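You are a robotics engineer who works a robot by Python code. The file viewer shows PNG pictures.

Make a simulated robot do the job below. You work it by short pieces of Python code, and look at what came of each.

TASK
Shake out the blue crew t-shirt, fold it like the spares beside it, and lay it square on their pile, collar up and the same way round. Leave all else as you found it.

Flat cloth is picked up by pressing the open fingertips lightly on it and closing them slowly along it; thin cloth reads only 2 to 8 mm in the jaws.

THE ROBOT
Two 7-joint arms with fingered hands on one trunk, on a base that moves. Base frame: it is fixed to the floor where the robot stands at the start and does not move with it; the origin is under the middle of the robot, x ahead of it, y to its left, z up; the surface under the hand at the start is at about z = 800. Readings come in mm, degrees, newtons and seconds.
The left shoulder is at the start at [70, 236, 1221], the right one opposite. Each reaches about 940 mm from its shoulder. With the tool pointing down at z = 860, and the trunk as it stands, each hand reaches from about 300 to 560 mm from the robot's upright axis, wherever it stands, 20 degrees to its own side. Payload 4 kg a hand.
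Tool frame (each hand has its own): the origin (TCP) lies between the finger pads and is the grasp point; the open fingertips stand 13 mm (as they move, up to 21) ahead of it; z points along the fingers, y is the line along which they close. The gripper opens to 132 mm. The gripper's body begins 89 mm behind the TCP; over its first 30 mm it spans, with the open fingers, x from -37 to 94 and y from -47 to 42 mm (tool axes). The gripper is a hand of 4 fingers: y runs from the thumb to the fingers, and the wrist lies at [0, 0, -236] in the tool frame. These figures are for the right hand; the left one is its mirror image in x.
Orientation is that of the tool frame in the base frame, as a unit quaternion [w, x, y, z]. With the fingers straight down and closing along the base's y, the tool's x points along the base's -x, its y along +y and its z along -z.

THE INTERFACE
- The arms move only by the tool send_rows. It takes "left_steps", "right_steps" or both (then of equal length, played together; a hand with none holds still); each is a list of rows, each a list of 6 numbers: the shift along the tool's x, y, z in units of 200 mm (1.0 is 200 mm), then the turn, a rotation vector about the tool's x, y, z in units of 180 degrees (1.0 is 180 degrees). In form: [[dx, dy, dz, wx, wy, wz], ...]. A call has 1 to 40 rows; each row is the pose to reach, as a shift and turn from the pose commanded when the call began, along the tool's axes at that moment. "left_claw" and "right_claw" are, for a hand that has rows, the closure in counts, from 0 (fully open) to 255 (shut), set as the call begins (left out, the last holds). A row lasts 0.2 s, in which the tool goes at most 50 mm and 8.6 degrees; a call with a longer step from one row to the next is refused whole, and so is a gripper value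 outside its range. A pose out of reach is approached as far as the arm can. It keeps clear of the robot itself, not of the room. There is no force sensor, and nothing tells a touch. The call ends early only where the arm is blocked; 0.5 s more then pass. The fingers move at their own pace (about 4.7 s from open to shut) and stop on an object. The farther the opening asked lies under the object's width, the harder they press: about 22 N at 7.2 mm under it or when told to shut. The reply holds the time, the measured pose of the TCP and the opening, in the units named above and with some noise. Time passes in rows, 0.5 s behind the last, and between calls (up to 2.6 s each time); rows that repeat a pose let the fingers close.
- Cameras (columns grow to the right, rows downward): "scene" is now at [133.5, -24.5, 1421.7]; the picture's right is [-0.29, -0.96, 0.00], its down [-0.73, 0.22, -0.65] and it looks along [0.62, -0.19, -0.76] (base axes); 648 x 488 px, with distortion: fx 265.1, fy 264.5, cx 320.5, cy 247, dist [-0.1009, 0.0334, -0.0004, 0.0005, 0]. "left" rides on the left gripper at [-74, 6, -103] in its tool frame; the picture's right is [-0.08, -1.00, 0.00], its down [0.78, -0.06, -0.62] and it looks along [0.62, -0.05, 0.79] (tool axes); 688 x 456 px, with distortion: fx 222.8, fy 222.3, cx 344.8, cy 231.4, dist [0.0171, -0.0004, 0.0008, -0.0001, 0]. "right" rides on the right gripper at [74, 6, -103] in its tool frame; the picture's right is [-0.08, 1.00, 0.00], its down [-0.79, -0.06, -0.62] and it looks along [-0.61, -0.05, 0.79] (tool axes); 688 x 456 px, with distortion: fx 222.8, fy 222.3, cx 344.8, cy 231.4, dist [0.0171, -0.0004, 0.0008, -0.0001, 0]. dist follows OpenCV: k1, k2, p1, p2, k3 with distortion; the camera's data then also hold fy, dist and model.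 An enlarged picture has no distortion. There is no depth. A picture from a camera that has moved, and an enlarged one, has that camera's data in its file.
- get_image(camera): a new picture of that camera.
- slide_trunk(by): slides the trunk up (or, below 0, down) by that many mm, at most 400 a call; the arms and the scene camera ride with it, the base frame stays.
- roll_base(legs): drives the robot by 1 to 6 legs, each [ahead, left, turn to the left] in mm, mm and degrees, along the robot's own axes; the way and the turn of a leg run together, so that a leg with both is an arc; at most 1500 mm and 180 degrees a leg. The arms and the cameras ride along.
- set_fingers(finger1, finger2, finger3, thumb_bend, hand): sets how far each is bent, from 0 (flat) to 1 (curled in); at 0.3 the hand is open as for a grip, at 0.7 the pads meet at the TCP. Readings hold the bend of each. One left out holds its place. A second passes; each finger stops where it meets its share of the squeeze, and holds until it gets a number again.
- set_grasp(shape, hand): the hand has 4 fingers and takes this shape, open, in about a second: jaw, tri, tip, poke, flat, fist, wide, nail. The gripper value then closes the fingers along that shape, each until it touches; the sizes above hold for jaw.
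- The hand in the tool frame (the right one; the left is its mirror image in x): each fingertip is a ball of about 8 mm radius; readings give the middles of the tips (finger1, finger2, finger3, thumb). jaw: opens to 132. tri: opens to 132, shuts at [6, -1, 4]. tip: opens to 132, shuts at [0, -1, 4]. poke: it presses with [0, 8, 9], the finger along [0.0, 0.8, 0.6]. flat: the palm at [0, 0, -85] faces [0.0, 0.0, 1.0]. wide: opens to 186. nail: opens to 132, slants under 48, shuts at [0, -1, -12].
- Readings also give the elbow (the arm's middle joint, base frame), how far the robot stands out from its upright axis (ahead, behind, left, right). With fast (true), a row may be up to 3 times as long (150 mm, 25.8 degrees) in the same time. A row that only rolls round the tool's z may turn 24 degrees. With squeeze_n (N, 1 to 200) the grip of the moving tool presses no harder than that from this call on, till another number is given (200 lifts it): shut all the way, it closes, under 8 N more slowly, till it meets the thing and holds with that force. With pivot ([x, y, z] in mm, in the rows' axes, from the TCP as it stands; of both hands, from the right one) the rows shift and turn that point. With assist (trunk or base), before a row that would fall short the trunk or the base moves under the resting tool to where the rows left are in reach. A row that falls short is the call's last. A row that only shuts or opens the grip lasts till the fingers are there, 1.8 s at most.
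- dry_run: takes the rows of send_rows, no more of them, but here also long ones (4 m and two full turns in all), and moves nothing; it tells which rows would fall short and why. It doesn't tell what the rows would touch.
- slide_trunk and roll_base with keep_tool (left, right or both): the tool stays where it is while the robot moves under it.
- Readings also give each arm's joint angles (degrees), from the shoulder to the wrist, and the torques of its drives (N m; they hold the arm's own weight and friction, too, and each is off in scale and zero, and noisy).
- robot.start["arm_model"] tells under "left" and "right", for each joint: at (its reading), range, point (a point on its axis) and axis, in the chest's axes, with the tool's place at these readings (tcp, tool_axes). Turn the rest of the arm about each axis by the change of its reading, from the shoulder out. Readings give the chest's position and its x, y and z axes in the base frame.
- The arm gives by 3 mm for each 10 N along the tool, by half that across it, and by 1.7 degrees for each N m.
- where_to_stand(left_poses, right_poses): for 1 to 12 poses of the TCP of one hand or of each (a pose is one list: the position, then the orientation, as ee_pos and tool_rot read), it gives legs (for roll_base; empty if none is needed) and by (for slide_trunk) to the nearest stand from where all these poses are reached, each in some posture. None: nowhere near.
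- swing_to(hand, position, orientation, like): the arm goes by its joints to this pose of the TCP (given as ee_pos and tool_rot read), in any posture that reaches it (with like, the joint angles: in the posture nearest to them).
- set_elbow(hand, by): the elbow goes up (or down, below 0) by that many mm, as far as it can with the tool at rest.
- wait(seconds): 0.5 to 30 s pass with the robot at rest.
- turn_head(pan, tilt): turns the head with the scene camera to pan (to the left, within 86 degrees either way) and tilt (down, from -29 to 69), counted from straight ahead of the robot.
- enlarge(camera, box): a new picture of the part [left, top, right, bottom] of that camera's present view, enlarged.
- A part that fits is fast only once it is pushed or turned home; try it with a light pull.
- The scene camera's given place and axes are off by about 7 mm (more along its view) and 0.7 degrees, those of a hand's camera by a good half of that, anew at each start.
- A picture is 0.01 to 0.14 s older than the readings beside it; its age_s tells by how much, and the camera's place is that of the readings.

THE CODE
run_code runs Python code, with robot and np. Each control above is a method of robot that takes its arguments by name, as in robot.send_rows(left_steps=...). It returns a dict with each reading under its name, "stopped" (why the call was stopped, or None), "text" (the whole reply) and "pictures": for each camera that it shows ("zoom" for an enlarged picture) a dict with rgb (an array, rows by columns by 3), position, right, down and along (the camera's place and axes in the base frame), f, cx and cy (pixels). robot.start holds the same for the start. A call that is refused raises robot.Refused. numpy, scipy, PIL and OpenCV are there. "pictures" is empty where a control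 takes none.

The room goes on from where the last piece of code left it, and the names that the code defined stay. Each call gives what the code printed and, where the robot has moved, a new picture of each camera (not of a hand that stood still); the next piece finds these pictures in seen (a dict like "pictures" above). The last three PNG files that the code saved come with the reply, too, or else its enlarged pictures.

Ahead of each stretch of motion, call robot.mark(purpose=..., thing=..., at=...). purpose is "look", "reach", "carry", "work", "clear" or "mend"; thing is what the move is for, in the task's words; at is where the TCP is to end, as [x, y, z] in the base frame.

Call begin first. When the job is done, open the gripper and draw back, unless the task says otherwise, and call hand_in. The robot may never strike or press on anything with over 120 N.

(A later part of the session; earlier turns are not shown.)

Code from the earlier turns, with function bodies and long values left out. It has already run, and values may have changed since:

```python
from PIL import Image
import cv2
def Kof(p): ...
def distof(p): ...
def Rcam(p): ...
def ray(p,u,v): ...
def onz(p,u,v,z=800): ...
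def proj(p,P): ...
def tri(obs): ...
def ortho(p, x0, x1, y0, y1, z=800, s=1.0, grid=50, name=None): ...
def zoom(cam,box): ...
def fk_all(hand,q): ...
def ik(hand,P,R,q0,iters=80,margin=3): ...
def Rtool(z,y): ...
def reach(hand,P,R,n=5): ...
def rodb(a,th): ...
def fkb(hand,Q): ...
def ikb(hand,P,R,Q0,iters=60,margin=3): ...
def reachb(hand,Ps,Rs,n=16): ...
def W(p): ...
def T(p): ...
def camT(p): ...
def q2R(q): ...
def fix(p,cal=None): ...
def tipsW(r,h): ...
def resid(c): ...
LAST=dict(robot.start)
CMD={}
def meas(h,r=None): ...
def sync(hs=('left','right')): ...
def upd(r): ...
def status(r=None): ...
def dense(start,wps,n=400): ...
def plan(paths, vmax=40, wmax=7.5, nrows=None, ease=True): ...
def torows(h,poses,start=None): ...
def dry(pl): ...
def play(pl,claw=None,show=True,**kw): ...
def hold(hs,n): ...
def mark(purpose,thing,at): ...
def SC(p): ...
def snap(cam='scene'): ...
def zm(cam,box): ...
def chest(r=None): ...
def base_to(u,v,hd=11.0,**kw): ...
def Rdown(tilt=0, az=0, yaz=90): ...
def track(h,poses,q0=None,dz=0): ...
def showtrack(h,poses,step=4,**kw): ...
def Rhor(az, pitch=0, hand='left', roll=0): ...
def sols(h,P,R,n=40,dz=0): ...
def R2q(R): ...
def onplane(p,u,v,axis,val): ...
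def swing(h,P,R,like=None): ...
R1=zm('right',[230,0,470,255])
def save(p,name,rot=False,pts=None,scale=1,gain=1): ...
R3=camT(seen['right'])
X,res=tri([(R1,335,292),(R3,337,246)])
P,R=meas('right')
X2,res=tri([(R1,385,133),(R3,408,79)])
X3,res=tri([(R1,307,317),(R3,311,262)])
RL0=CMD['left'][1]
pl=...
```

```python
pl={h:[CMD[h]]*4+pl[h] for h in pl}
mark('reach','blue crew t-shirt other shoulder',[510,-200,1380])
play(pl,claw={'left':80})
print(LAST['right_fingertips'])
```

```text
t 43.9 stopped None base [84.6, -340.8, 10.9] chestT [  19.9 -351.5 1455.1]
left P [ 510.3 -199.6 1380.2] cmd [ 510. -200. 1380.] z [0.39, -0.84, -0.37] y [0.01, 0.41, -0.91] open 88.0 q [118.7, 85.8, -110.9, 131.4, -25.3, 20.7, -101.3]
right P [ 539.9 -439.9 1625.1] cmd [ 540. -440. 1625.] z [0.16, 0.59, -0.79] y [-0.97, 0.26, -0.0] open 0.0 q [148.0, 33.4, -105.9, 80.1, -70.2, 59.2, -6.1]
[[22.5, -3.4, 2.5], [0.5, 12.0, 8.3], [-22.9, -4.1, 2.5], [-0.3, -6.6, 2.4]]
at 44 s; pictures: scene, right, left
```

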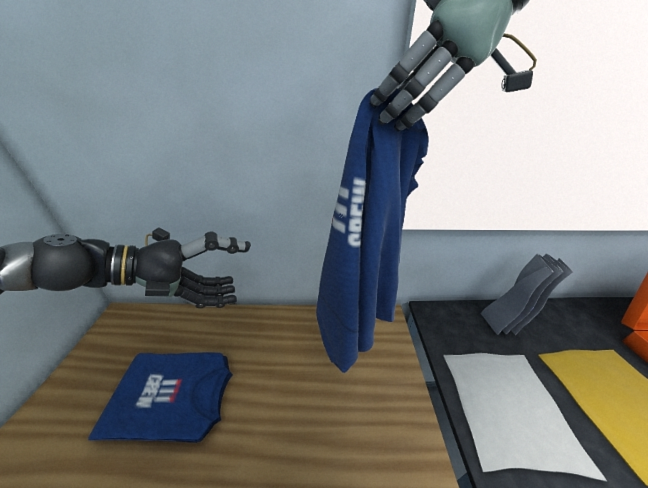

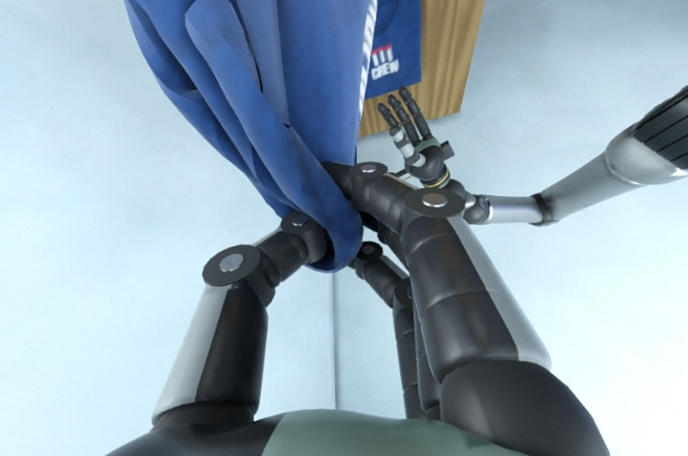

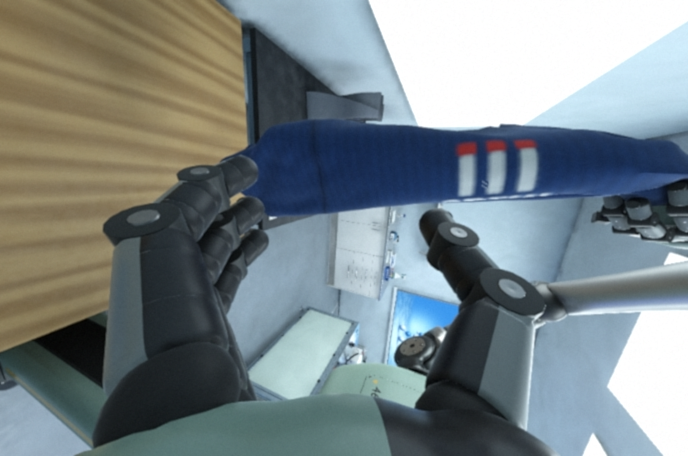

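```python
status()
L1=zm('left',[220,90,400,230]);L2=zm('left',[380,70,688,250])
H5=zm('scene',[280,230,440,385])
save(L1,'a.png',gain=1.8);save(L2,'b.png',gain=1.8);save(H5,'c.png',gain=1.5)
```

```text
t 43.9 stopped None base [84.6, -340.8, 10.9] chestT [  19.9 -351.5 1455.1]
left P [ 510.3 -199.6 1380.2] cmd [ 510. -200. 1380.] z [0.39, -0.84, -0.37] y [0.01, 0.41, -0.91] open 88.0 q [118.7, 85.8, -110.9, 131.4, -25.3, 20.7, -101.3]
right P [ 539.9 -439.9 1625.1] cmd [ 540. -440. 1625.] z [0.16, 0.59, -0.79] y [-0.97, 0.26, -0.0] open 0.0 q [148.0, 33.4, -105.9, 80.1, -70.2, 59.2, -6.1]
at 45 s; pictures: a.png, b.png, c.png
```

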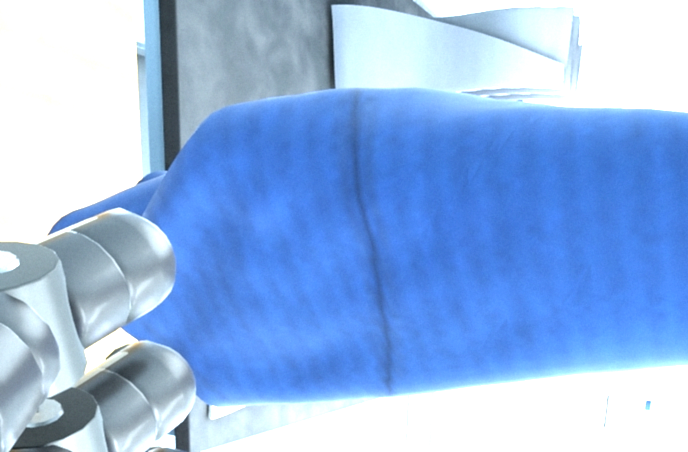

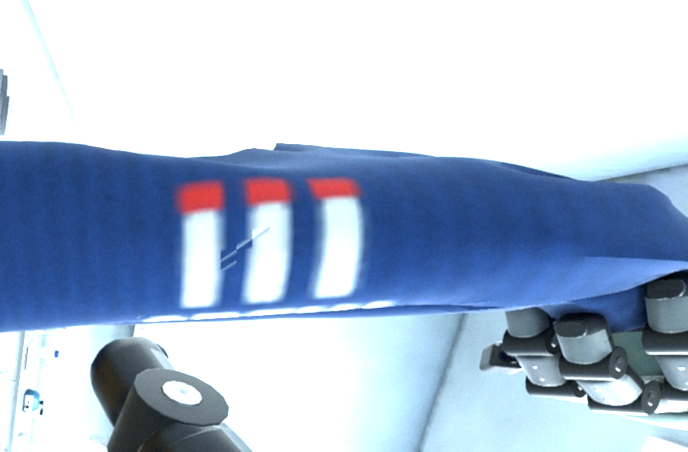

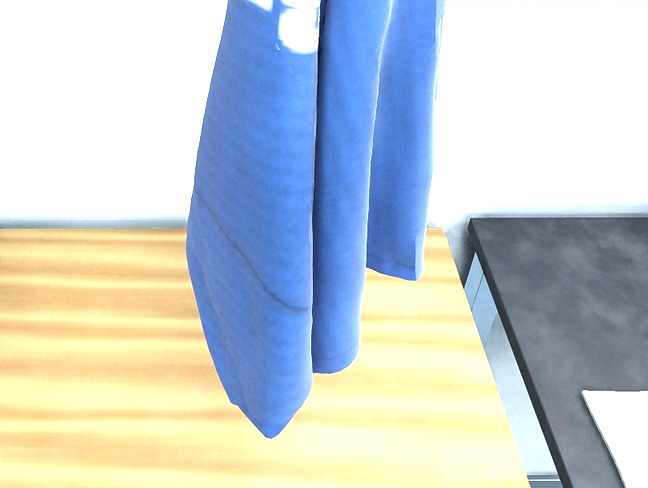

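```python
H6=zm('scene',[315,75,465,260]);R4=zm('right',[110,0,400,290])
Lf=snap('left');Sf=snap('scene')
P,R=meas('right')
def epi(pa,uv,pb,ds=range(150,700,50)):
    d=ray(pa,*uv);return [(pa['position']+d*t) for t in ds]
for nm,uv in dict(bar1=(200,195),bar2=(268,190),bar3=(335,186),bar2b=(263,298),armfar=None).items():
    if uv: 
        for v in (-400,-380,-360): 
            X=onplane(L2,*uv,1,v);print(nm,X,proj(H6,X)[0],np.linalg.norm(X-P).round())
print('arm near',tri([(L1,390,392),(H5,290,305)]))
print('arm mid',tri([(L1,360,200),(H5,222,228)]))
print('arm far',tri([(L1,357,95),(H5,196,190)]))
print('cuff top?',tri([(L1,218,110),(H5,188,262)]))
save(H6,'a.png',gain=1.5);save(R4,'b.png',gain=1.3)
```

```text
bar1 [ 576.8 -400.  1451. ] [203.9 373.5] 182.0
bar1 [ 574.3 -380.  1449.4] [176.  377.1] 189.0
bar1 [ 571.9 -360.  1447.8] [147.9 380.7] 197.0
bar2 [ 579.8 -400.  1480.7] [206.2 333.5] 155.0
bar2 [ 577.2 -380.  1477.2] [177.3 339.7] 164.0
bar2 [ 574.6 -360.  1473.7] [148.3 345.9] 175.0
bar3 [ 582.1 -400.  1507.7] [208.6 294.9] 131.0
bar3 [ 579.4 -380.  1502.5] [178.6 303.8] 142.0
bar3 [ 576.6 -360.  1497.3] [148.8 312.6] 155.0
bar2b [ 527.7 -400.  1489.2] [214.9 357.6] 142.0
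bar2b [ 528.3 -380.  1485.2] [182.2 362.8] 153.0
bar2b [ 529.  -360.  1481.2] [150.  367.9] 165.0
arm near (array([ 472.9, -411.7, 1260.2]), array([0.4, 0.4]))
arm mid (array([ 556. , -375.3, 1251.8]), array([9.5, 9.5]))
arm far (array([ 592.4, -357.1, 1256.9]), array([12.4, 12.4]))
cuff top? (array([ 584.7, -353.4, 1188.5]), array([15.2, 15.2]))
at 45 s; pictures: a.png, b.png
```

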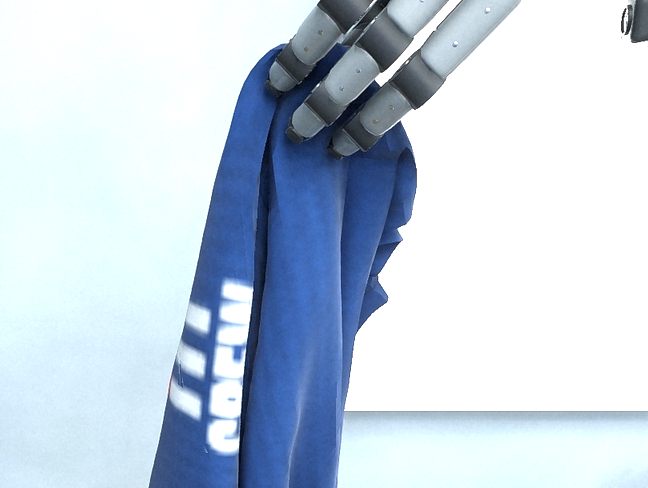

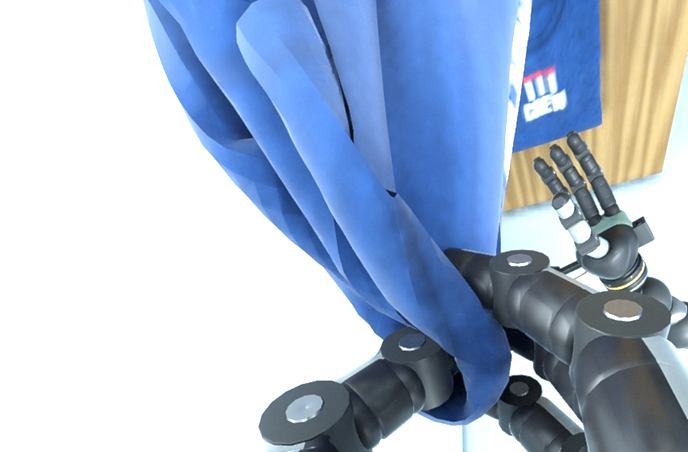

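```python
Rr=Rdown(35,15,255)
Rl=Rhor(-85,10,'left',180)
pl=plan({'right':[([535,-438,1622],Rdown(33,45,210)),([530,-435,1615],Rr)],
         'left':[([520,-200,1310],Rhor(-75,16,'left',-130)),([535,-215,1250],Rl)]})
print(len(pl['left']));showtrack('right',pl['right'],step=6);showtrack('left',pl['left'],step=6);dry(pl);
```

```text
16
0 [ 539.8 -439.9 1624.9] [ 148.4   32.7 -107.1   79.8  -69.8   59.2   -8.6] err 0.1 0.0 elbow [ 253.2 -750.3 1713.7]
6 [ 535.7 -438.3 1622.6] [ 158.8   29.6 -115.3   88.5  -63.7   52.   -38.9] err 0.0 0.0 elbow [ 210.9 -734.3 1745.5]
12 [ 531.5 -436.  1617.6] [ 167.    23.3 -121.2   94.9  -61.7   45.7  -73.1] err 0.2 0.0 elbow [ 174.1 -699.7 1773.3]
15 [ 530. -435. 1615.] [ 167.    23.1 -118.2   98.   -65.    39.9  -86.2] err 0.0 0.0 elbow [ 172.9 -697.7 1774.4]
max err 0.2085204322399939 0.015915949703505915
0 [ 510.4 -200.  1376.3] [ 118.    84.9 -111.4  130.4  -24.7   21.1  -99.5] err 0.1 0.0 elbow [ 148.3  227.3 1472.7]
6 [ 518.3 -200.  1319.6] [ 108.    81.  -117.2  122.   -12.6   30.8  -71.1] err 0.0 0.0 elbow [ 172.4  222.4 1466.5]
12 [ 529.8 -208.3 1267.4] [  96.4   72.3 -118.1  110.3   -1.6   42.3  -35.1] err 0.0 0.0 elbow [ 222.9  205.8 1454.8]
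15 [ 535. -215. 1250.] [  90.5   68.8 -116.4  105.8    3.2   46.   -20.7] err 0.1 0.0 elbow [ 242.   196.9 1442.1]
max err 0.10680904854073571 0.019779695588612187
every row is in reach
left fingertips at the last pose, as now bent (base frame): [[516.0, -125.0, 1227.0], [517.0, -129.0, 1249.0], [518.0, -132.0, 1272.0], [620.0, -97.0, 1250.0]]
right fingertips at the last pose, as now bent (base frame): [[624.0, -325.0, 1626.0], [607.0, -335.0, 1605.0], [584.0, -318.0, 1603.0], [604.0, -318.0, 1615.0]]
at 45 s; pictures: scene
```

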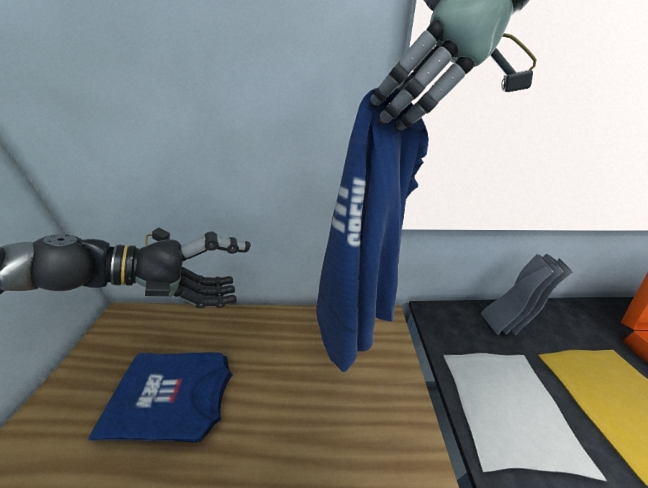

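```python
mark('reach','blue crew t-shirt other shoulder',[535,-215,1250])
play(pl)
print(LAST['right_fingertips'])
```

```text
t 48.8 stopped None base [84.6, -340.8, 10.9] chestT [  20.1 -350.6 1455.5]
left P [ 535.3 -214.2 1250.8] cmd [ 535. -215. 1250.] z [0.08, -0.98, -0.17] y [-1.0, -0.08, -0.0] open 88.0 q [90.3, 69.3, -115.9, 106.2, 2.8, 46.2, -21.1]
right P [ 529.2 -434.1 1615.4] cmd [ 530. -435. 1615.] z [0.55, 0.15, -0.82] y [-0.17, -0.95, -0.28] open 0.0 q [165.3, 23.8, -114.5, 97.7, -68.9, 38.7, -87.7]
[[22.5, -3.4, 2.5], [0.5, 12.0, 8.3], [-23.5, -5.0, 2.5], [-0.9, -4.9, 2.9]]
at 49 s; pictures: scene, right, left
```

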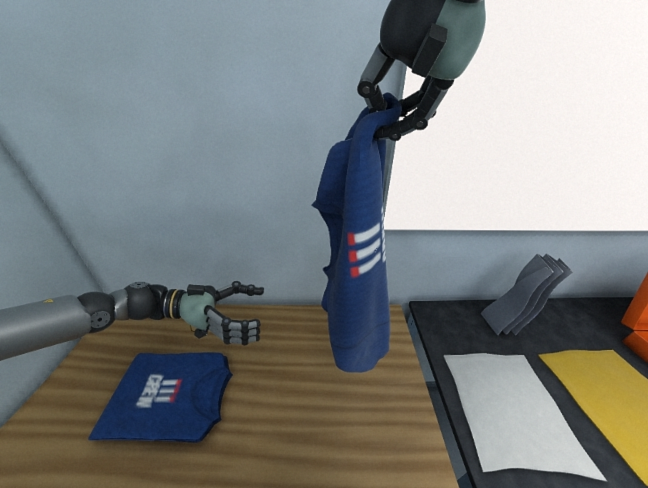

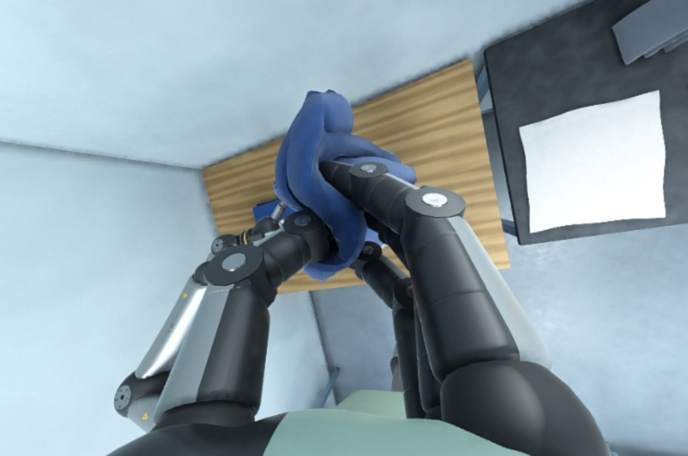

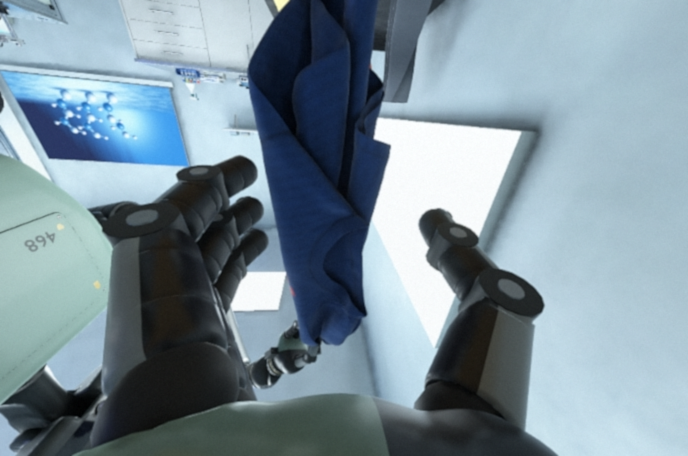

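```python
L3=zm('left',[225,0,415,200]);L4=zm('left',[235,150,405,355]);H7=zm('scene',[270,180,430,385])
save(L4,'a.png',gain=2,rot=True,scale=1.3);save(L3,'b.png',gain=2,rot=True,scale=1.3);save(H7,'c.png',gain=1.5,scale=1.3)
```

```text
at 52 s; pictures: a.png, b.png, c.png
```

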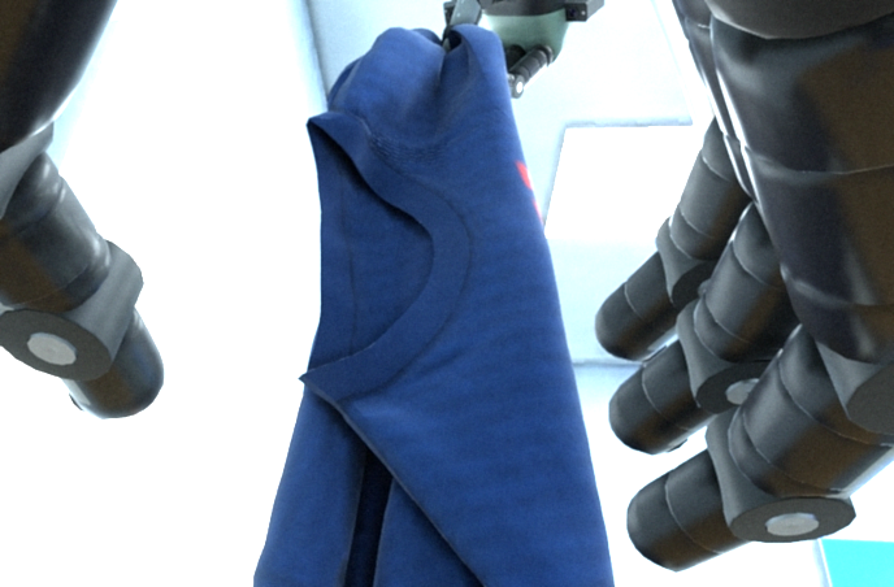

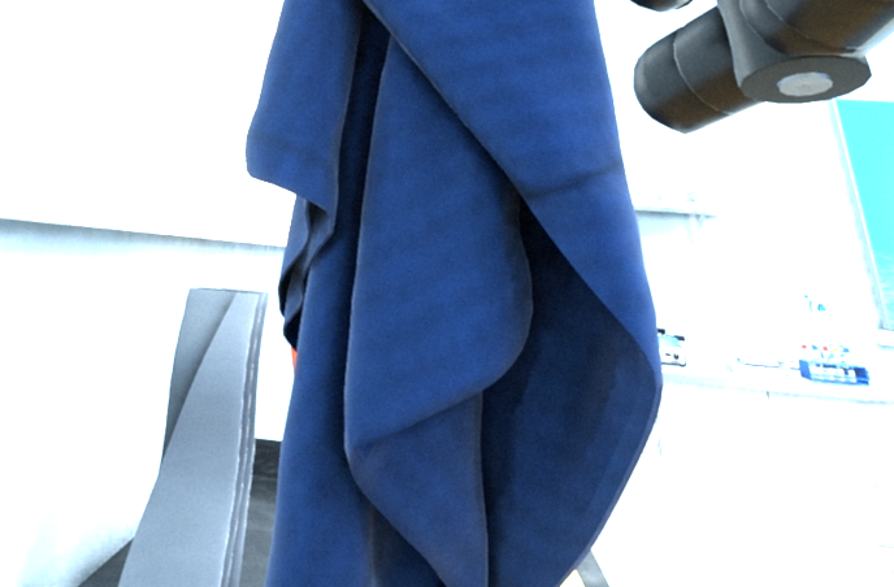

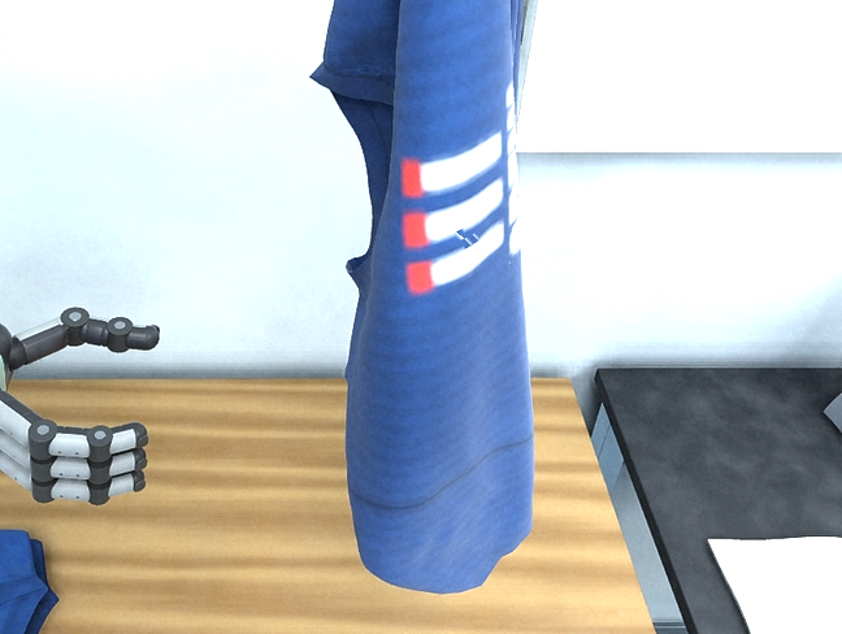

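```python
def ur(p,x,y,s=1.3,rot=True):
    h,w=p['rgb'].shape[:2];x/=s;y/=s
    return (p,w-1-x,h-1-y) if rot else (p,x,y)
tB,res=tri([ur(L4,302,378),ur(H7,347,264,rot=False)]);print('tipB',tB,res)
tA,res=tri([ur(L4,308,122),ur(H7,310,76,rot=False)]);print('tipA',tA,res,np.linalg.norm(tA-tB))
print('red',tri([ur(L4,520,168),ur(H7,403,162,rot=False)]))
im=np.clip(H7['rgb']*1.5,0,255).astype(np.uint8).copy()
for j,uv in enumerate([(520,197),(660,385),(620,168),(350,450),(530,300),(440,95)]):
    Xs=[onplane(*ur(L3,*uv),1,v) for v in range(-460,-330,20)]
    for X in Xs:
        p=proj(H7,X)[0];cv2.circle(im,(int(p[0]),int(p[1])),2,(255,50*j,0),-1)
    cv2.putText(im,'%d'%j,(int(p[0])-12,int(p[1])),cv2.FONT_HERSHEY_SIMPLEX,.4,(255,0,0),1,cv2.LINE_AA)
    print(j,[(X.round().tolist(),round(np.linalg.norm(X-tB))) for X in Xs[1:6]])
Image.fromarray(im).resize((972,732),Image.BICUBIC).save('a.png')
```

```text
tipB [ 589.4 -367.  1322.6] [2.8 2.8]
tipA [ 599.8 -340.8 1462.7] [3.1 3.1] 142.91059847797965
red (array([ 482.7, -387.9, 1475.2]), array([1.7, 1.7]))
0 [([487.0, -440.0, 1227.0], 158), ([489.0, -420.0, 1225.0], 149), ([491.0, -400.0, 1223.0], 143), ([493.0, -380.0, 1221.0], 140), ([495.0, -360.0, 1220.0], 140)]
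1 [([433.0, -440.0, 1160.0], 237), ([439.0, -420.0, 1162.0], 226), ([444.0, -400.0, 1164.0], 218), ([449.0, -380.0, 1166.0], 210), ([454.0, -360.0, 1169.0], 205)]
2 [([441.0, -440.0, 1243.0], 184), ([446.0, -420.0, 1240.0], 174), ([451.0, -400.0, 1237.0], 166), ([455.0, -380.0, 1234.0], 161), ([460.0, -360.0, 1231.0], 159)]
3 [([558.0, -440.0, 1128.0], 210), ([556.0, -420.0, 1132.0], 201), ([554.0, -400.0, 1136.0], 193), ([551.0, -380.0, 1140.0], 187), ([549.0, -360.0, 1144.0], 184)]
4 [([484.0, -440.0, 1186.0], 187), ([486.0, -420.0, 1187.0], 179), ([489.0, -400.0, 1187.0], 172), ([491.0, -380.0, 1188.0], 168), ([493.0, -360.0, 1188.0], 166)]
5 [([525.0, -440.0, 1272.0], 110), ([525.0, -420.0, 1267.0], 100), ([525.0, -400.0, 1263.0], 94), ([525.0, -380.0, 1258.0], 92), ([524.0, -360.0, 1254.0], 95)]
at 52 s; pictures: a.png
```

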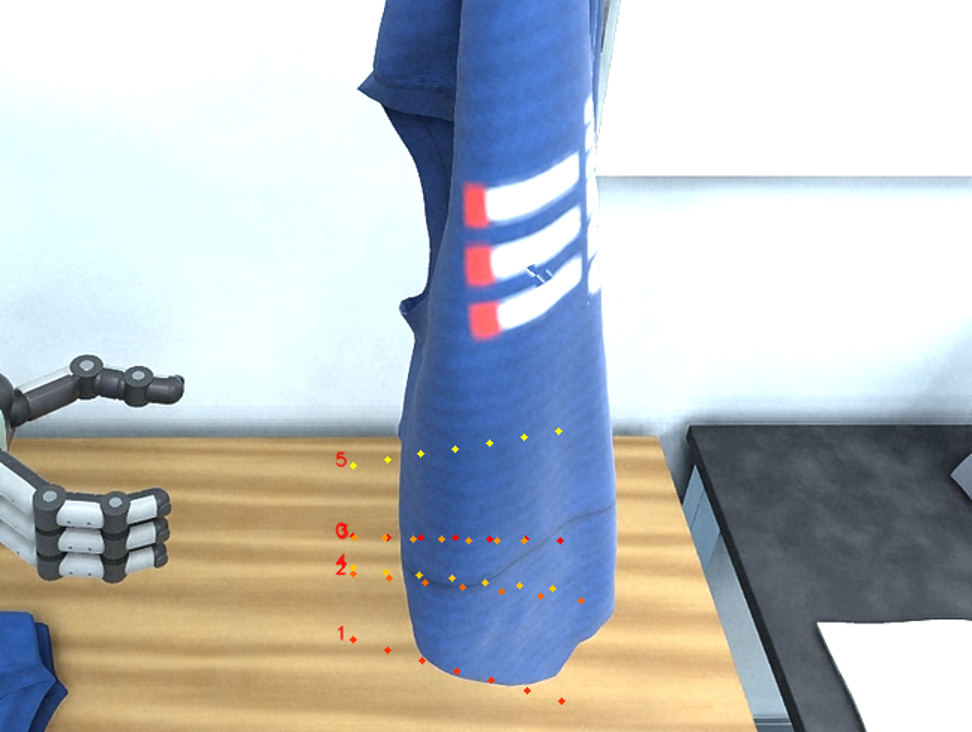

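```python
Rr=Rdown(24,-5,330)
Rl=Rhor(-102,-18,'left',180)
pl=plan({'right':[([565,-385,1570],Rr)],
         'left':[([530,-262,1135],Rl)]},wmax=6)
print(len(pl['left']));showtrack('right',pl['right'],step=6);showtrack('left',pl['left'],step=6);dry(pl);
```

```text
15
0 [ 531.  -433.6 1613.8] [ 164.7   23.6 -115.2   97.2  -68.3   38.7  -89.7] err 0.1 0.0 elbow [ 184.1 -699.2 1770.8]
6 [ 546.2 -411.9 1594.2] [ 164.4   14.2 -122.5   90.2  -64.2   46.7 -123.6] err 0.1 0.0 elbow [ 193.  -645.9 1782.3]
12 [ 561.9 -389.4 1574. ] [ 165.2    2.1 -131.6   84.   -58.    54.5 -155.8] err 0.2 0.0 elbow [ 194.3 -575.2 1787.2]
14 [ 565. -385. 1570.] [ 165.4   -0.4 -133.4   83.1  -56.4   55.6 -161.6] err 0.0 0.0 elbow [ 193.6 -561.  1786.7]
max err 0.15676786366792886 0.051974184246567356
0 [ 534.9 -216.3 1246.9] [  89.    68.2 -115.8  105.1    4.2   46.7  -20.8] err 0.2 0.0 elbow [ 245.1  196.  1438.6]
6 [ 532.7 -236.7 1196.8] [  69.8   56.9 -109.2   89.4   23.3   60.7  -15.5] err 0.0 0.0 elbow [ 287.7  158.4 1371.2]
12 [ 530.4 -257.8 1145.2] [ 48.2  41.  -89.9  66.3  32.8  81.   -8.3] err 0.0 0.0 elbow [ 300.3   87.7 1266.9]
14 [ 530. -262. 1135.] [ 44.9  37.1 -85.2  61.   32.1  86.   -8.1] err 0.2 0.0 elbow [ 299.9   68.  1247.3]
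max err 0.170578718615992 0.03550505912830356
every row is in reach
left fingertips at the last pose, as now bent (base frame): [[518.0, -168.0, 1115.0], [518.0, -161.0, 1137.0], [518.0, -153.0, 1159.0], [626.0, -161.0, 1137.0]]
right fingertips at the last pose, as now bent (base frame): [[632.0, -247.0, 1571.0], [641.0, -273.0, 1567.0], [617.0, -290.0, 1562.0], [624.0, -268.0, 1565.0]]
at 52 s; pictures: scene
```

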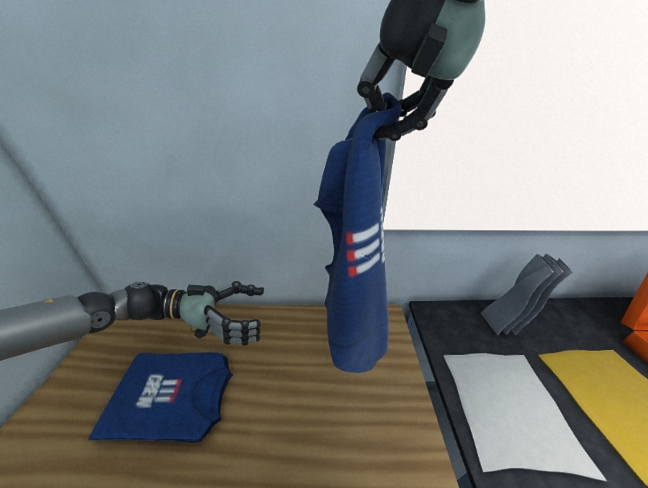

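```python
mark('reach','blue crew t-shirt other shoulder',[530,-262,1135])
play(pl,claw={'left':120})
print(LAST['right_fingertips'])
```

```text
t 55.8 stopped None base [84.6, -340.8, 10.9] chestT [  20.6 -351.  1455.5]
left P [ 530.7 -262.4 1135.5] cmd [ 530. -262. 1135.] z [-0.2, -0.93, 0.31] y [-0.98, 0.21, -0.0] open 69.3 q [45.0, 37.8, -85.3, 62.2, 31.4, 85.5, -9.0]
right P [ 564.4 -384.1 1569.8] cmd [ 565. -385. 1570.] z [0.41, -0.03, -0.91] y [0.79, -0.49, 0.37] open 0.0 q [164.2, 0.7, -129.9, 82.7, -61.7, 53.9, -164.2]
[[23.0, -3.8, 2.2], [-0.5, 13.6, 7.9], [-23.5, -5.0, 2.5], [0.7, -3.6, 3.4]]
at 56 s; pictures: scene, right, left
```

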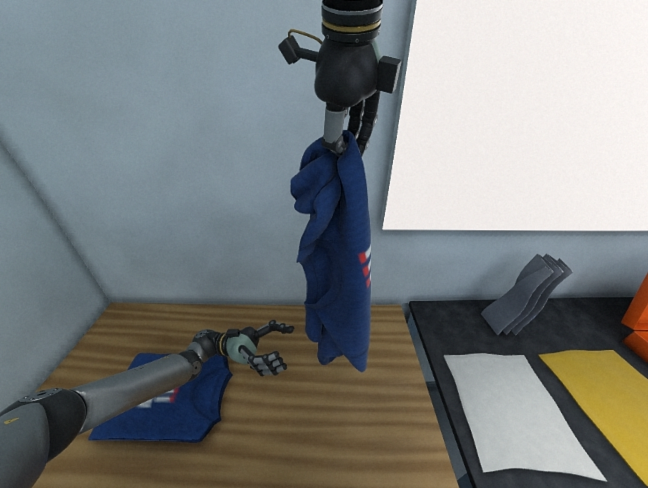

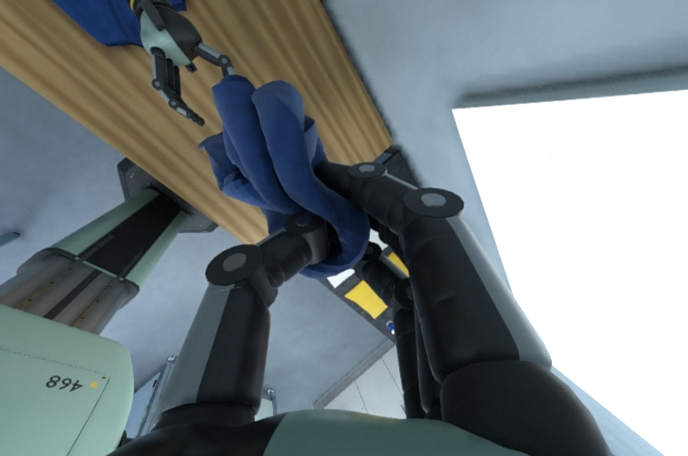

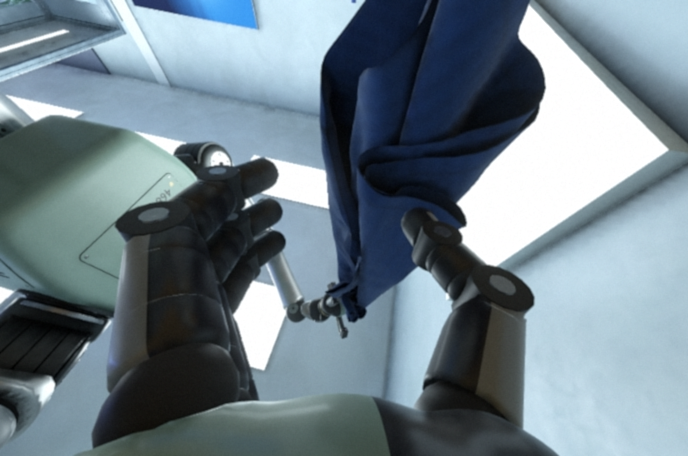

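```python
L5=zm('left',[280,20,480,200]);L6=zm('left',[280,150,480,335]);H8=zm('scene',[265,240,405,385])
save(L6,'a.png',gain=2.5,rot=True,scale=1.3);save(L5,'b.png',gain=2.5,rot=True,scale=1.3);save(H8,'c.png',gain=1.7,scale=1.3)
```

```text
at 57 s; pictures: a.png, b.png, c.png
```

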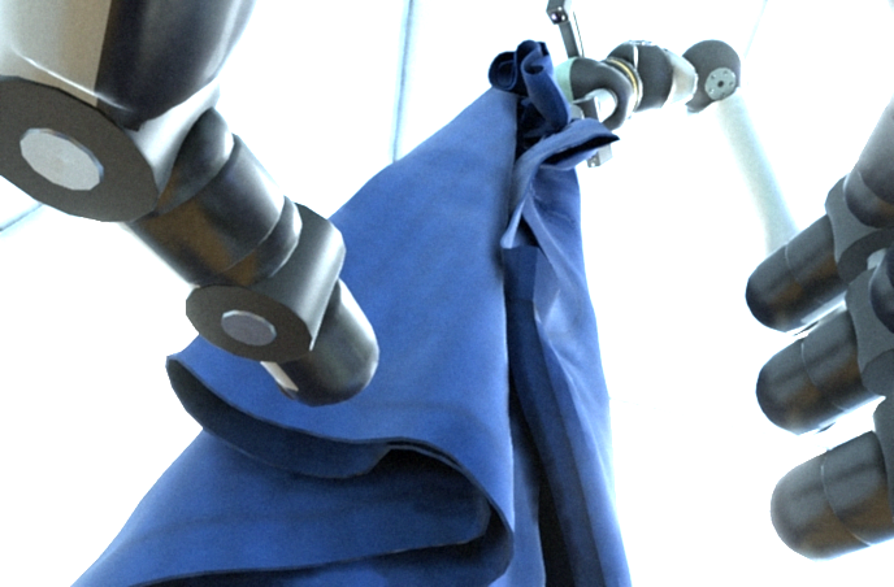

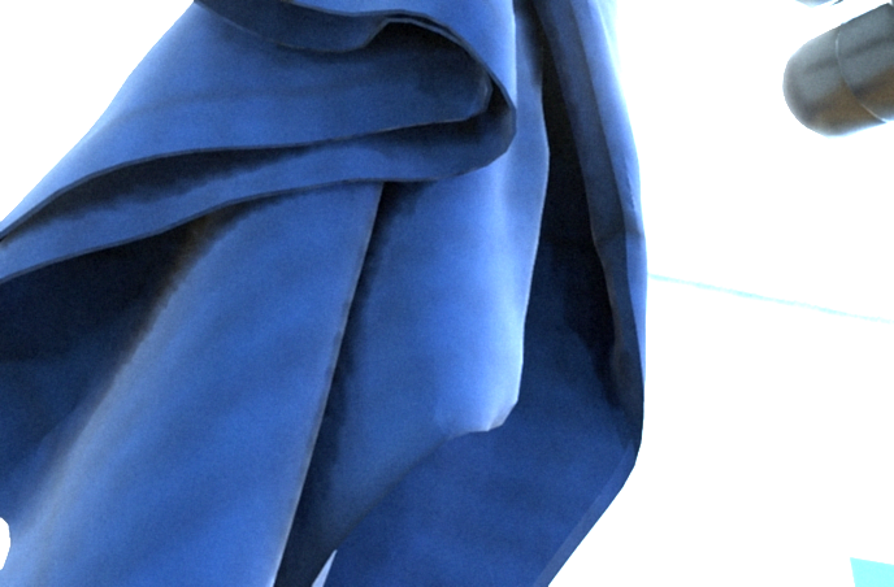

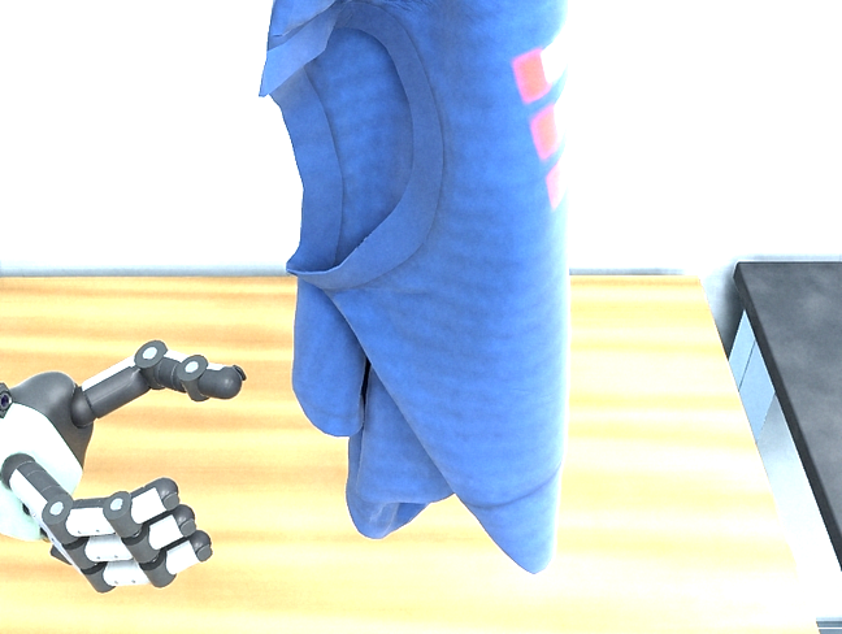

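```python
P,R=meas('left')
for nm,(a,b) in dict(sh=(ur(L5,632,232),ur(H8,468,506,rot=False)),cuff=(ur(L5,635,465),ur(H8,535,572,rot=False)),tipB=(ur(L6,503,247),ur(H8,287,268,rot=False)),
      flute=(ur(L5,495,428),ur(H8,365,497,rot=False)),hem=(ur(L5,480,165),ur(H8,335,435,rot=False)),tipA=(ur(L6,618,138),ur(H8,260,95,rot=False))).items():
    X,res=tri([a,b]);print(nm,X,res,'tool',R.T@(X-P))
for v in (-340,-360,-380,-400,-420): print(v,'flute edge',onplane(*ur(L5,548,160),1,v),onplane(*ur(L5,530,290),1,v),'back layer',onplane(*ur(L5,595,238),1,v),'edge',onplane(*ur(L5,632,232),1,v))
print(proj(H8,T(tipsW(LAST,'left')))*1.3)
```

```text
sh [ 471.  -408.8 1175.4] [3.8 3.8] tool [-10.2  28.1 160.3]
cuff [ 461.9 -445.9 1124.8] [1. 1.] tool [-70.2  29.4 180.9]
tipB [ 546.  -315.9 1261.2] [5.7 5.7] tool [104.2 -26.4  85.7]
flute [ 518.5 -360.7 1097.4] [0.5 0.5] tool [-66.9  -8.3  82. ]
hem [ 530.5 -343.2 1142.9] [2.1 2.1] tool [-17.6 -16.5  77.5]
tipA [ 505.1 -311.6 1402.9] [4.4 4.4] tool [237.6  14.2 133.7]
-340 flute edge [ 516.  -340.  1147.5] [ 517.  -340.  1115.2] back layer [ 503.4 -340.  1129.7] edge [ 494.7 -340.  1133. ]
-360 flute edge [ 512.9 -360.  1162.4] [ 514.  -360.  1125.9] back layer [ 498.6 -360.  1142.2] edge [ 488.7 -360.  1146. ]
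-380 flute edge [ 509.7 -380.  1177.2] [ 511.  -380.  1136.5] back layer [ 493.8 -380.  1154.7] edge [ 482.8 -380.  1158.9]
-400 flute edge [ 506.5 -400.  1192. ] [ 507.9 -400.  1147.2] back layer [ 489.  -400.  1167.3] edge [ 476.8 -400.  1171.9]
-420 flute edge [ 503.4 -420.  1206.9] [ 504.9 -420.  1157.8] back layer [ 484.2 -420.  1179.8] edge [ 470.9 -420.  1184.8]
[[186.2 537.1]
 [168.6 510.9]
 [151.  485.3]
 [216.9 374.1]]
at 57 s; pictures: none, as the robot has not moved
```

```python
Rl=Rhor(-87,-24,'left',180);zt=Rl[:,2]
G=np.array([471,-425,1187.])
pl=plan({'left':[(G-zt*120+[8,0,0],Rl),(G-zt*42,Rl)]},vmax=25)
mark('reach','blue crew t-shirt other shoulder',G)
play(pl,claw={'left':182})
```

```text
t 59.2 stopped None base [84.6, -340.8, 10.9] chestT [  20.2 -351.3 1455.3]
left P [ 469.1 -386.9 1170.4] cmd [ 469.  -386.7 1169.9] z [0.04, -0.91, 0.41] y [-1.0, -0.05, -0.0] open 37.8 q [44.5, 39.3, -98.1, 90.4, 38.6, 50.7, -24.7]
right P [ 564.3 -384.3 1569.7] cmd [ 565. -385. 1570.] z [0.4, -0.04, -0.91] y [0.79, -0.49, 0.37] open 0.0 q [164.2, 0.5, -130.0, 82.5, -61.7, 54.0, -164.3]
at 59 s; pictures: scene, left
```

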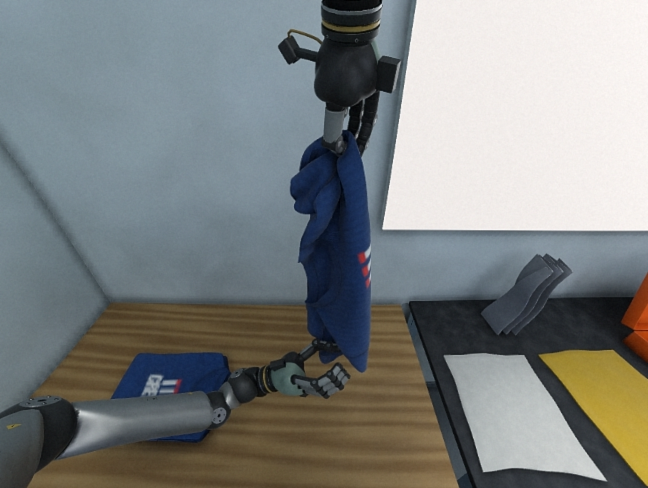

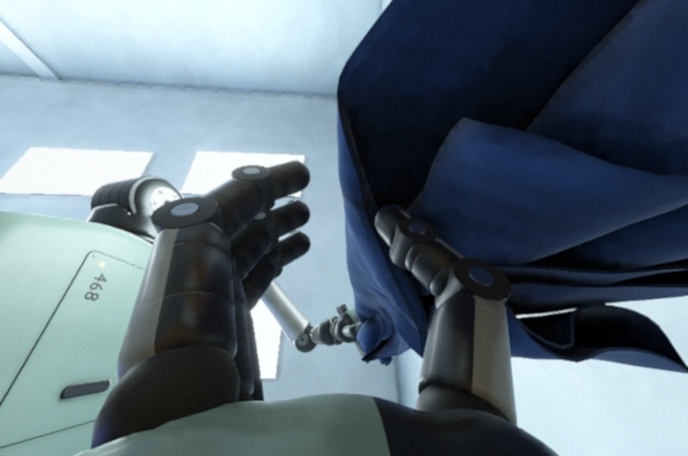

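```python
L7=zm('left',[270,110,470,290]);H9=zm('scene',[290,315,390,400])
save(L7,'b.png',gain=2.5,rot=True,scale=1.3);save(H9,'c.png',gain=1.7,scale=1.3)
```

```text
at 60 s; pictures: b.png, c.png
```

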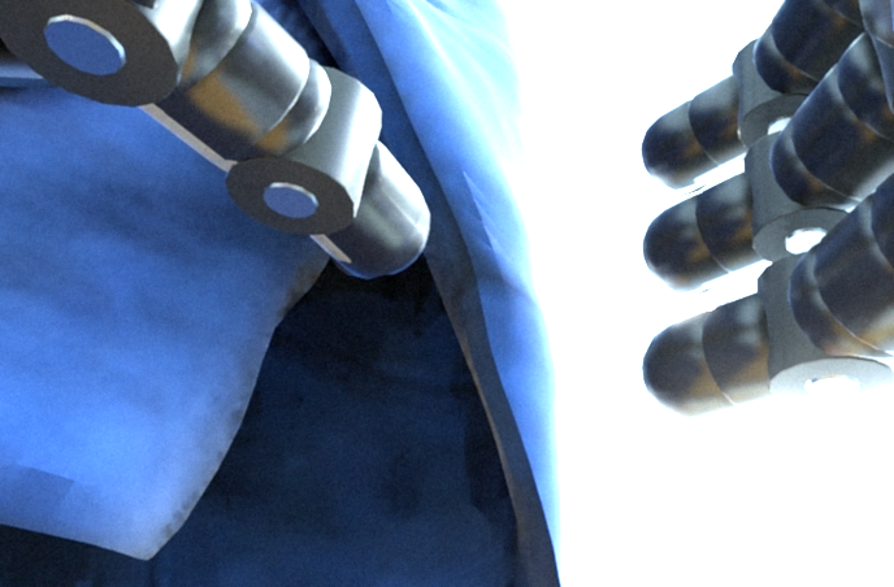

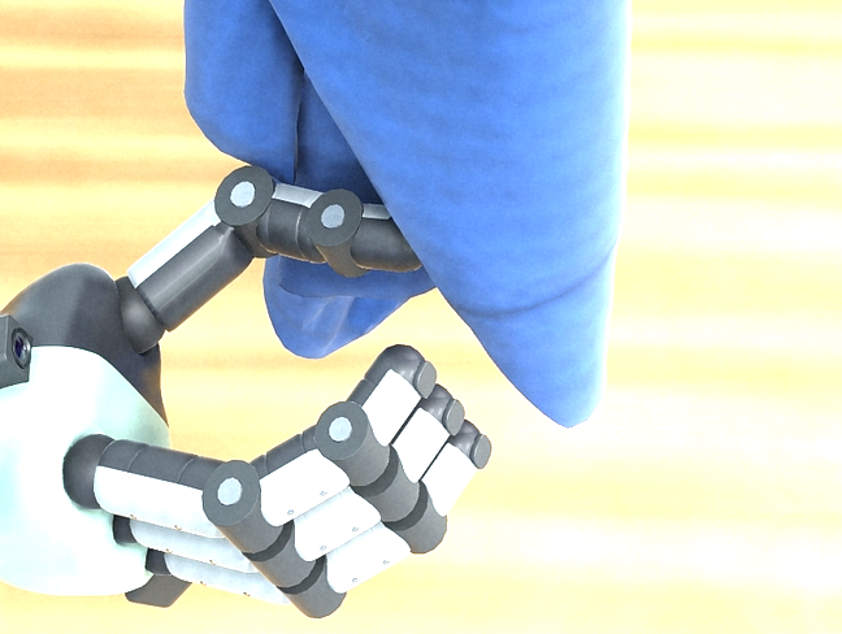

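```python
P,R=meas('left')
for nm,obs in dict(sh=[ur(L7,480,280),ur(H9,466,311,rot=False),ur(L5,622,232)],shL=[ur(L7,445,300),ur(L5,595,238)],shF=[ur(L7,520,280),ur(L5,640,232)]).items():
    X,res=tri(obs);print(nm,X,res,'tool',R.T@(X-P))
print(LAST['left_fingertips'])
```

```text
sh [ 475.4 -406.5 1174.2] [6.1 8.6 3.2] tool [-4.7 -5.4 19.6]
shL [ 486.5 -405.  1171.7] [1.6 1.6] tool [ -6.6 -16.5  17.8]
shF [ 472.3 -401.8 1174.7] [1.4 1.4] tool [-2.3 -2.5 15.5]
[[-22.6, 26.0, 5.2], [0.6, 27.0, 5.0], [23.8, 26.4, 4.8], [-0.5, -29.0, 4.4]]
at 60 s; pictures: none, as the robot has not moved
```

```python
P,R=CMD['left']
pl=plan({'left':[(P+R@[-1,-6,12],R),(P+R@[-3,-6,42],R)]},vmax=14)
mark('reach','blue crew t-shirt other shoulder',pl['left'][-1][0])
play(pl,show=False)
play(hold(['left'],5),claw={'left':255})
print(LAST['left_fingertips'])
```

```text
t 63.7 stopped None base [84.6, -340.8, 10.9] chestT [  20.4 -351.  1455.5]
left P [ 477.2 -426.  1185. ] cmd [ 477.1 -425.9 1184.3] z [0.04, -0.91, 0.41] y [-1.0, -0.05, -0.0] open 0.0 q [46.3, 35.3, -97.7, 90.5, 36.2, 46.3, -25.9]
right P [ 564.3 -384.4 1569.6] cmd [ 565. -385. 1570.] z [0.4, -0.04, -0.91] y [0.79, -0.49, 0.37] open 0.0 q [164.2, 0.6, -130.0, 82.5, -61.7, 54.0, -164.3]
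[[-22.4, -10.5, 0.4], [0.0, 14.7, 7.7], [23.0, -8.0, 1.1], [0.4, -0.8, 2.1]]
at 64 s; pictures: scene, left
```

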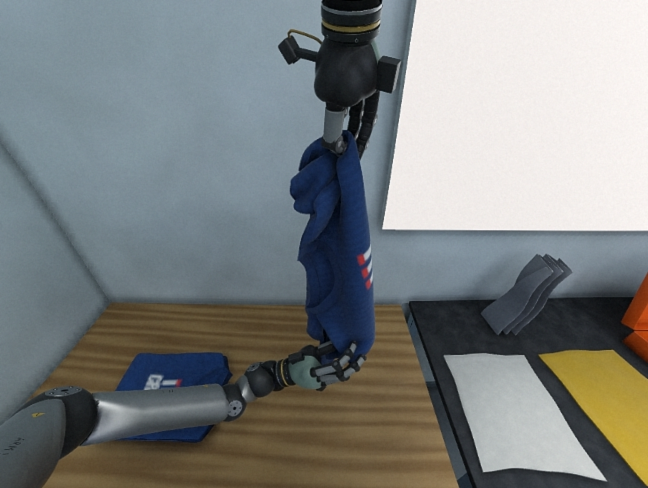

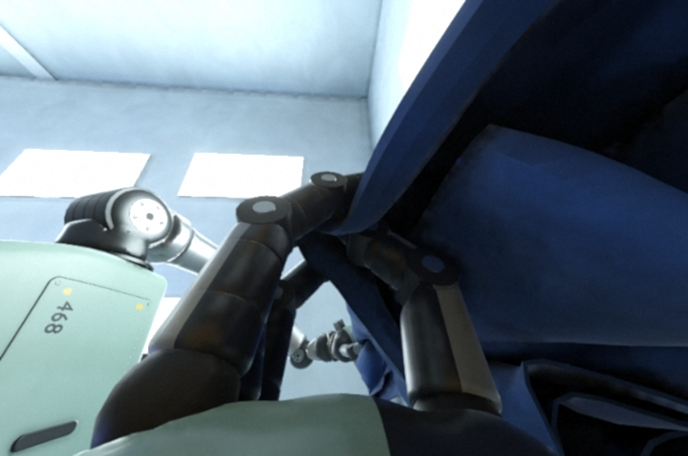

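```python
pl=plan({'left':[([482,-350,1255],Rhor(-86,0,'left',180)),([505,-275,1400],Rhor(-82,28,'left',180)),([530,-275,1560],Rhor(-78,48,'left',180))],
         'right':[([560,-435,1545],Rdown(26,15,295)),([550,-510,1450],Rdown(35,50,240)),([540,-530,1340],Rhor(80,40,'right',180))]})
print(len(pl['left']),[round(np.linalg.norm(a[0]-b[0])) for a,b in zip(pl['left'],pl['right'])]);showtrack('right',pl['right'],step=6);showtrack('left',pl['left'],step=6);dry(pl);
```

```text
26 [391, 377, 359, 343, 326, 311, 295, 281, 268, 259, 252, 249, 247, 245, 243, 243, 246, 252, 260, 269, 280, 292, 306, 320, 332, 337]
0 [ 564.7 -388.7 1569. ] [ 163.3    1.8 -129.7   82.7  -62.    53.3 -162.2] err 0.1 0.0 elbow [ 204.7 -573.3 1783.5]
6 [ 558.8 -445.8 1536.4] [ 156.9   23.8 -119.5   97.1  -64.7   40.2 -121.9] err 0.0 0.0 elbow [ 227.7 -702.4 1752.6]
12 [ 551.4 -503.8 1465. ] [ 147.    48.1 -115.1  111.   -59.8   31.3  -84.6] err 0.0 0.0 elbow [ 232.8 -826.6 1661.4]
18 [ 545.3 -522.7 1400.9] [ 135.7   58.2 -114.1  111.3  -54.8   34.8  -52.1] err 0.0 0.0 elbow [ 237.6 -867.3 1595.8]
24 [ 540.3 -530.  1343.4] [ 121.6   67.3 -112.4  111.1  -44.2   38.1  -19.3] err 0.0 0.0 elbow [ 226.5 -896.5 1530.5]
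25 [ 540. -530. 1340.] [ 120.7   67.9 -112.3  111.2  -43.3   38.1  -17.1] err 0.1 0.0 elbow [ 225.  -898.1 1526.6]
max err 0.07321332581936446 0.028790275200716357
0 [ 477.2 -419.7 1188.9] [ 48.   37.2 -98.6  92.5  34.7  44.5 -26.1] err 0.2 0.0 elbow [ 306.1   68.1 1253.9]
6 [ 483.9 -337.1 1272.4] [  77.1   62.4 -104.   118.9    5.8   28.1  -21.8] err 0.0 0.0 elbow [ 271.7  177.2 1405.6]
12 [ 501.4 -277.9 1378.3] [103.   69.8 -95.9 123.1 -26.1  29.8  -5.2] err 0.0 0.0 elbow [ 236.6  199.  1485.6]
18 [ 516.4 -275.  1472.6] [120.   59.4 -90.6 114.  -47.   36.9   4.2] err 0.0 0.0 elbow [ 266.8  166.8 1556.6]
24 [ 529.3 -275.  1555.2] [134.4  45.2 -93.2  97.1 -64.   46.8   1.1] err 0.0 0.0 elbow [ 281.9  108.  1640.7]
25 [ 530. -275. 1560.] [135.3  44.2 -93.7  95.8 -65.   47.4   0.5] err 0.1 0.0 elbow [ 281.9  103.3 1646.3]
max err 0.21661213356652764 0.030484752934196706
every row is in reach
left fingertips at the last pose, as now bent (base frame): [[575.0, -148.0, 1546.0], [561.0, -179.0, 1555.0], [586.0, -182.0, 1575.0], [573.0, -169.0, 1559.0]]
right fingertips at the last pose, as now bent (base frame): [[635.0, -431.0, 1322.0], [618.0, -412.0, 1335.0], [635.0, -401.0, 1357.0], [635.0, -415.0, 1339.0]]
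at 65 s; pictures: scene
```

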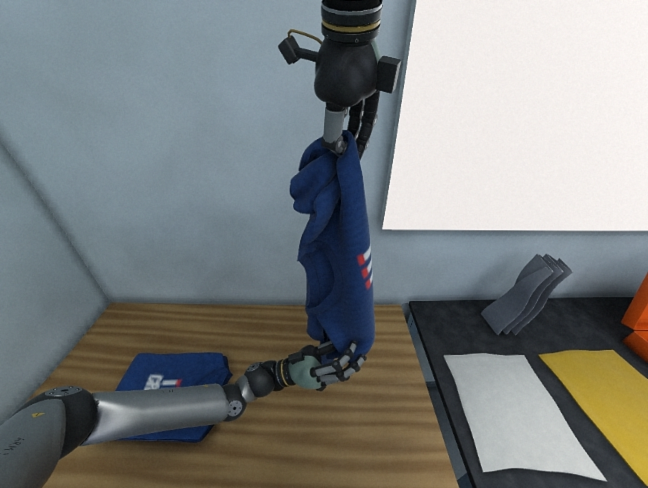

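```python
mark('work','blue crew t-shirt',[530,-275,1560])
play(pl)
print(LAST['left_fingertips'],LAST['right_fingertips'])
```

```text
t 71.3 stopped None base [84.6, -340.8, 10.9] chestT [  20.8 -353.2 1455.1]
left P [ 528.9 -274.8 1560.7] cmd [ 530. -275. 1560.] z [0.14, -0.66, -0.74] y [-0.98, -0.2, -0.01] open 0.0 q [136.6, 45.2, -94.7, 97.0, -63.8, 47.9, 1.1]
right P [ 538.8 -530.8 1340.4] cmd [ 540. -530. 1340.] z [0.13, 0.75, -0.64] y [-0.98, 0.17, -0.0] open 0.0 q [118.1, 68.6, -108.0, 112.1, -45.6, 37.3, -17.2]
[[-23.5, -11.0, -0.5], [0.6, 15.0, 9.0], [22.7, -10.1, 0.0], [0.1, 0.7, 1.1]] [[23.2, -5.7, 1.2], [0.4, 14.5, 8.1], [-23.5, -5.0, 2.5], [0.2, -2.8, 2.2]]
at 71 s; pictures: scene, right, left
```

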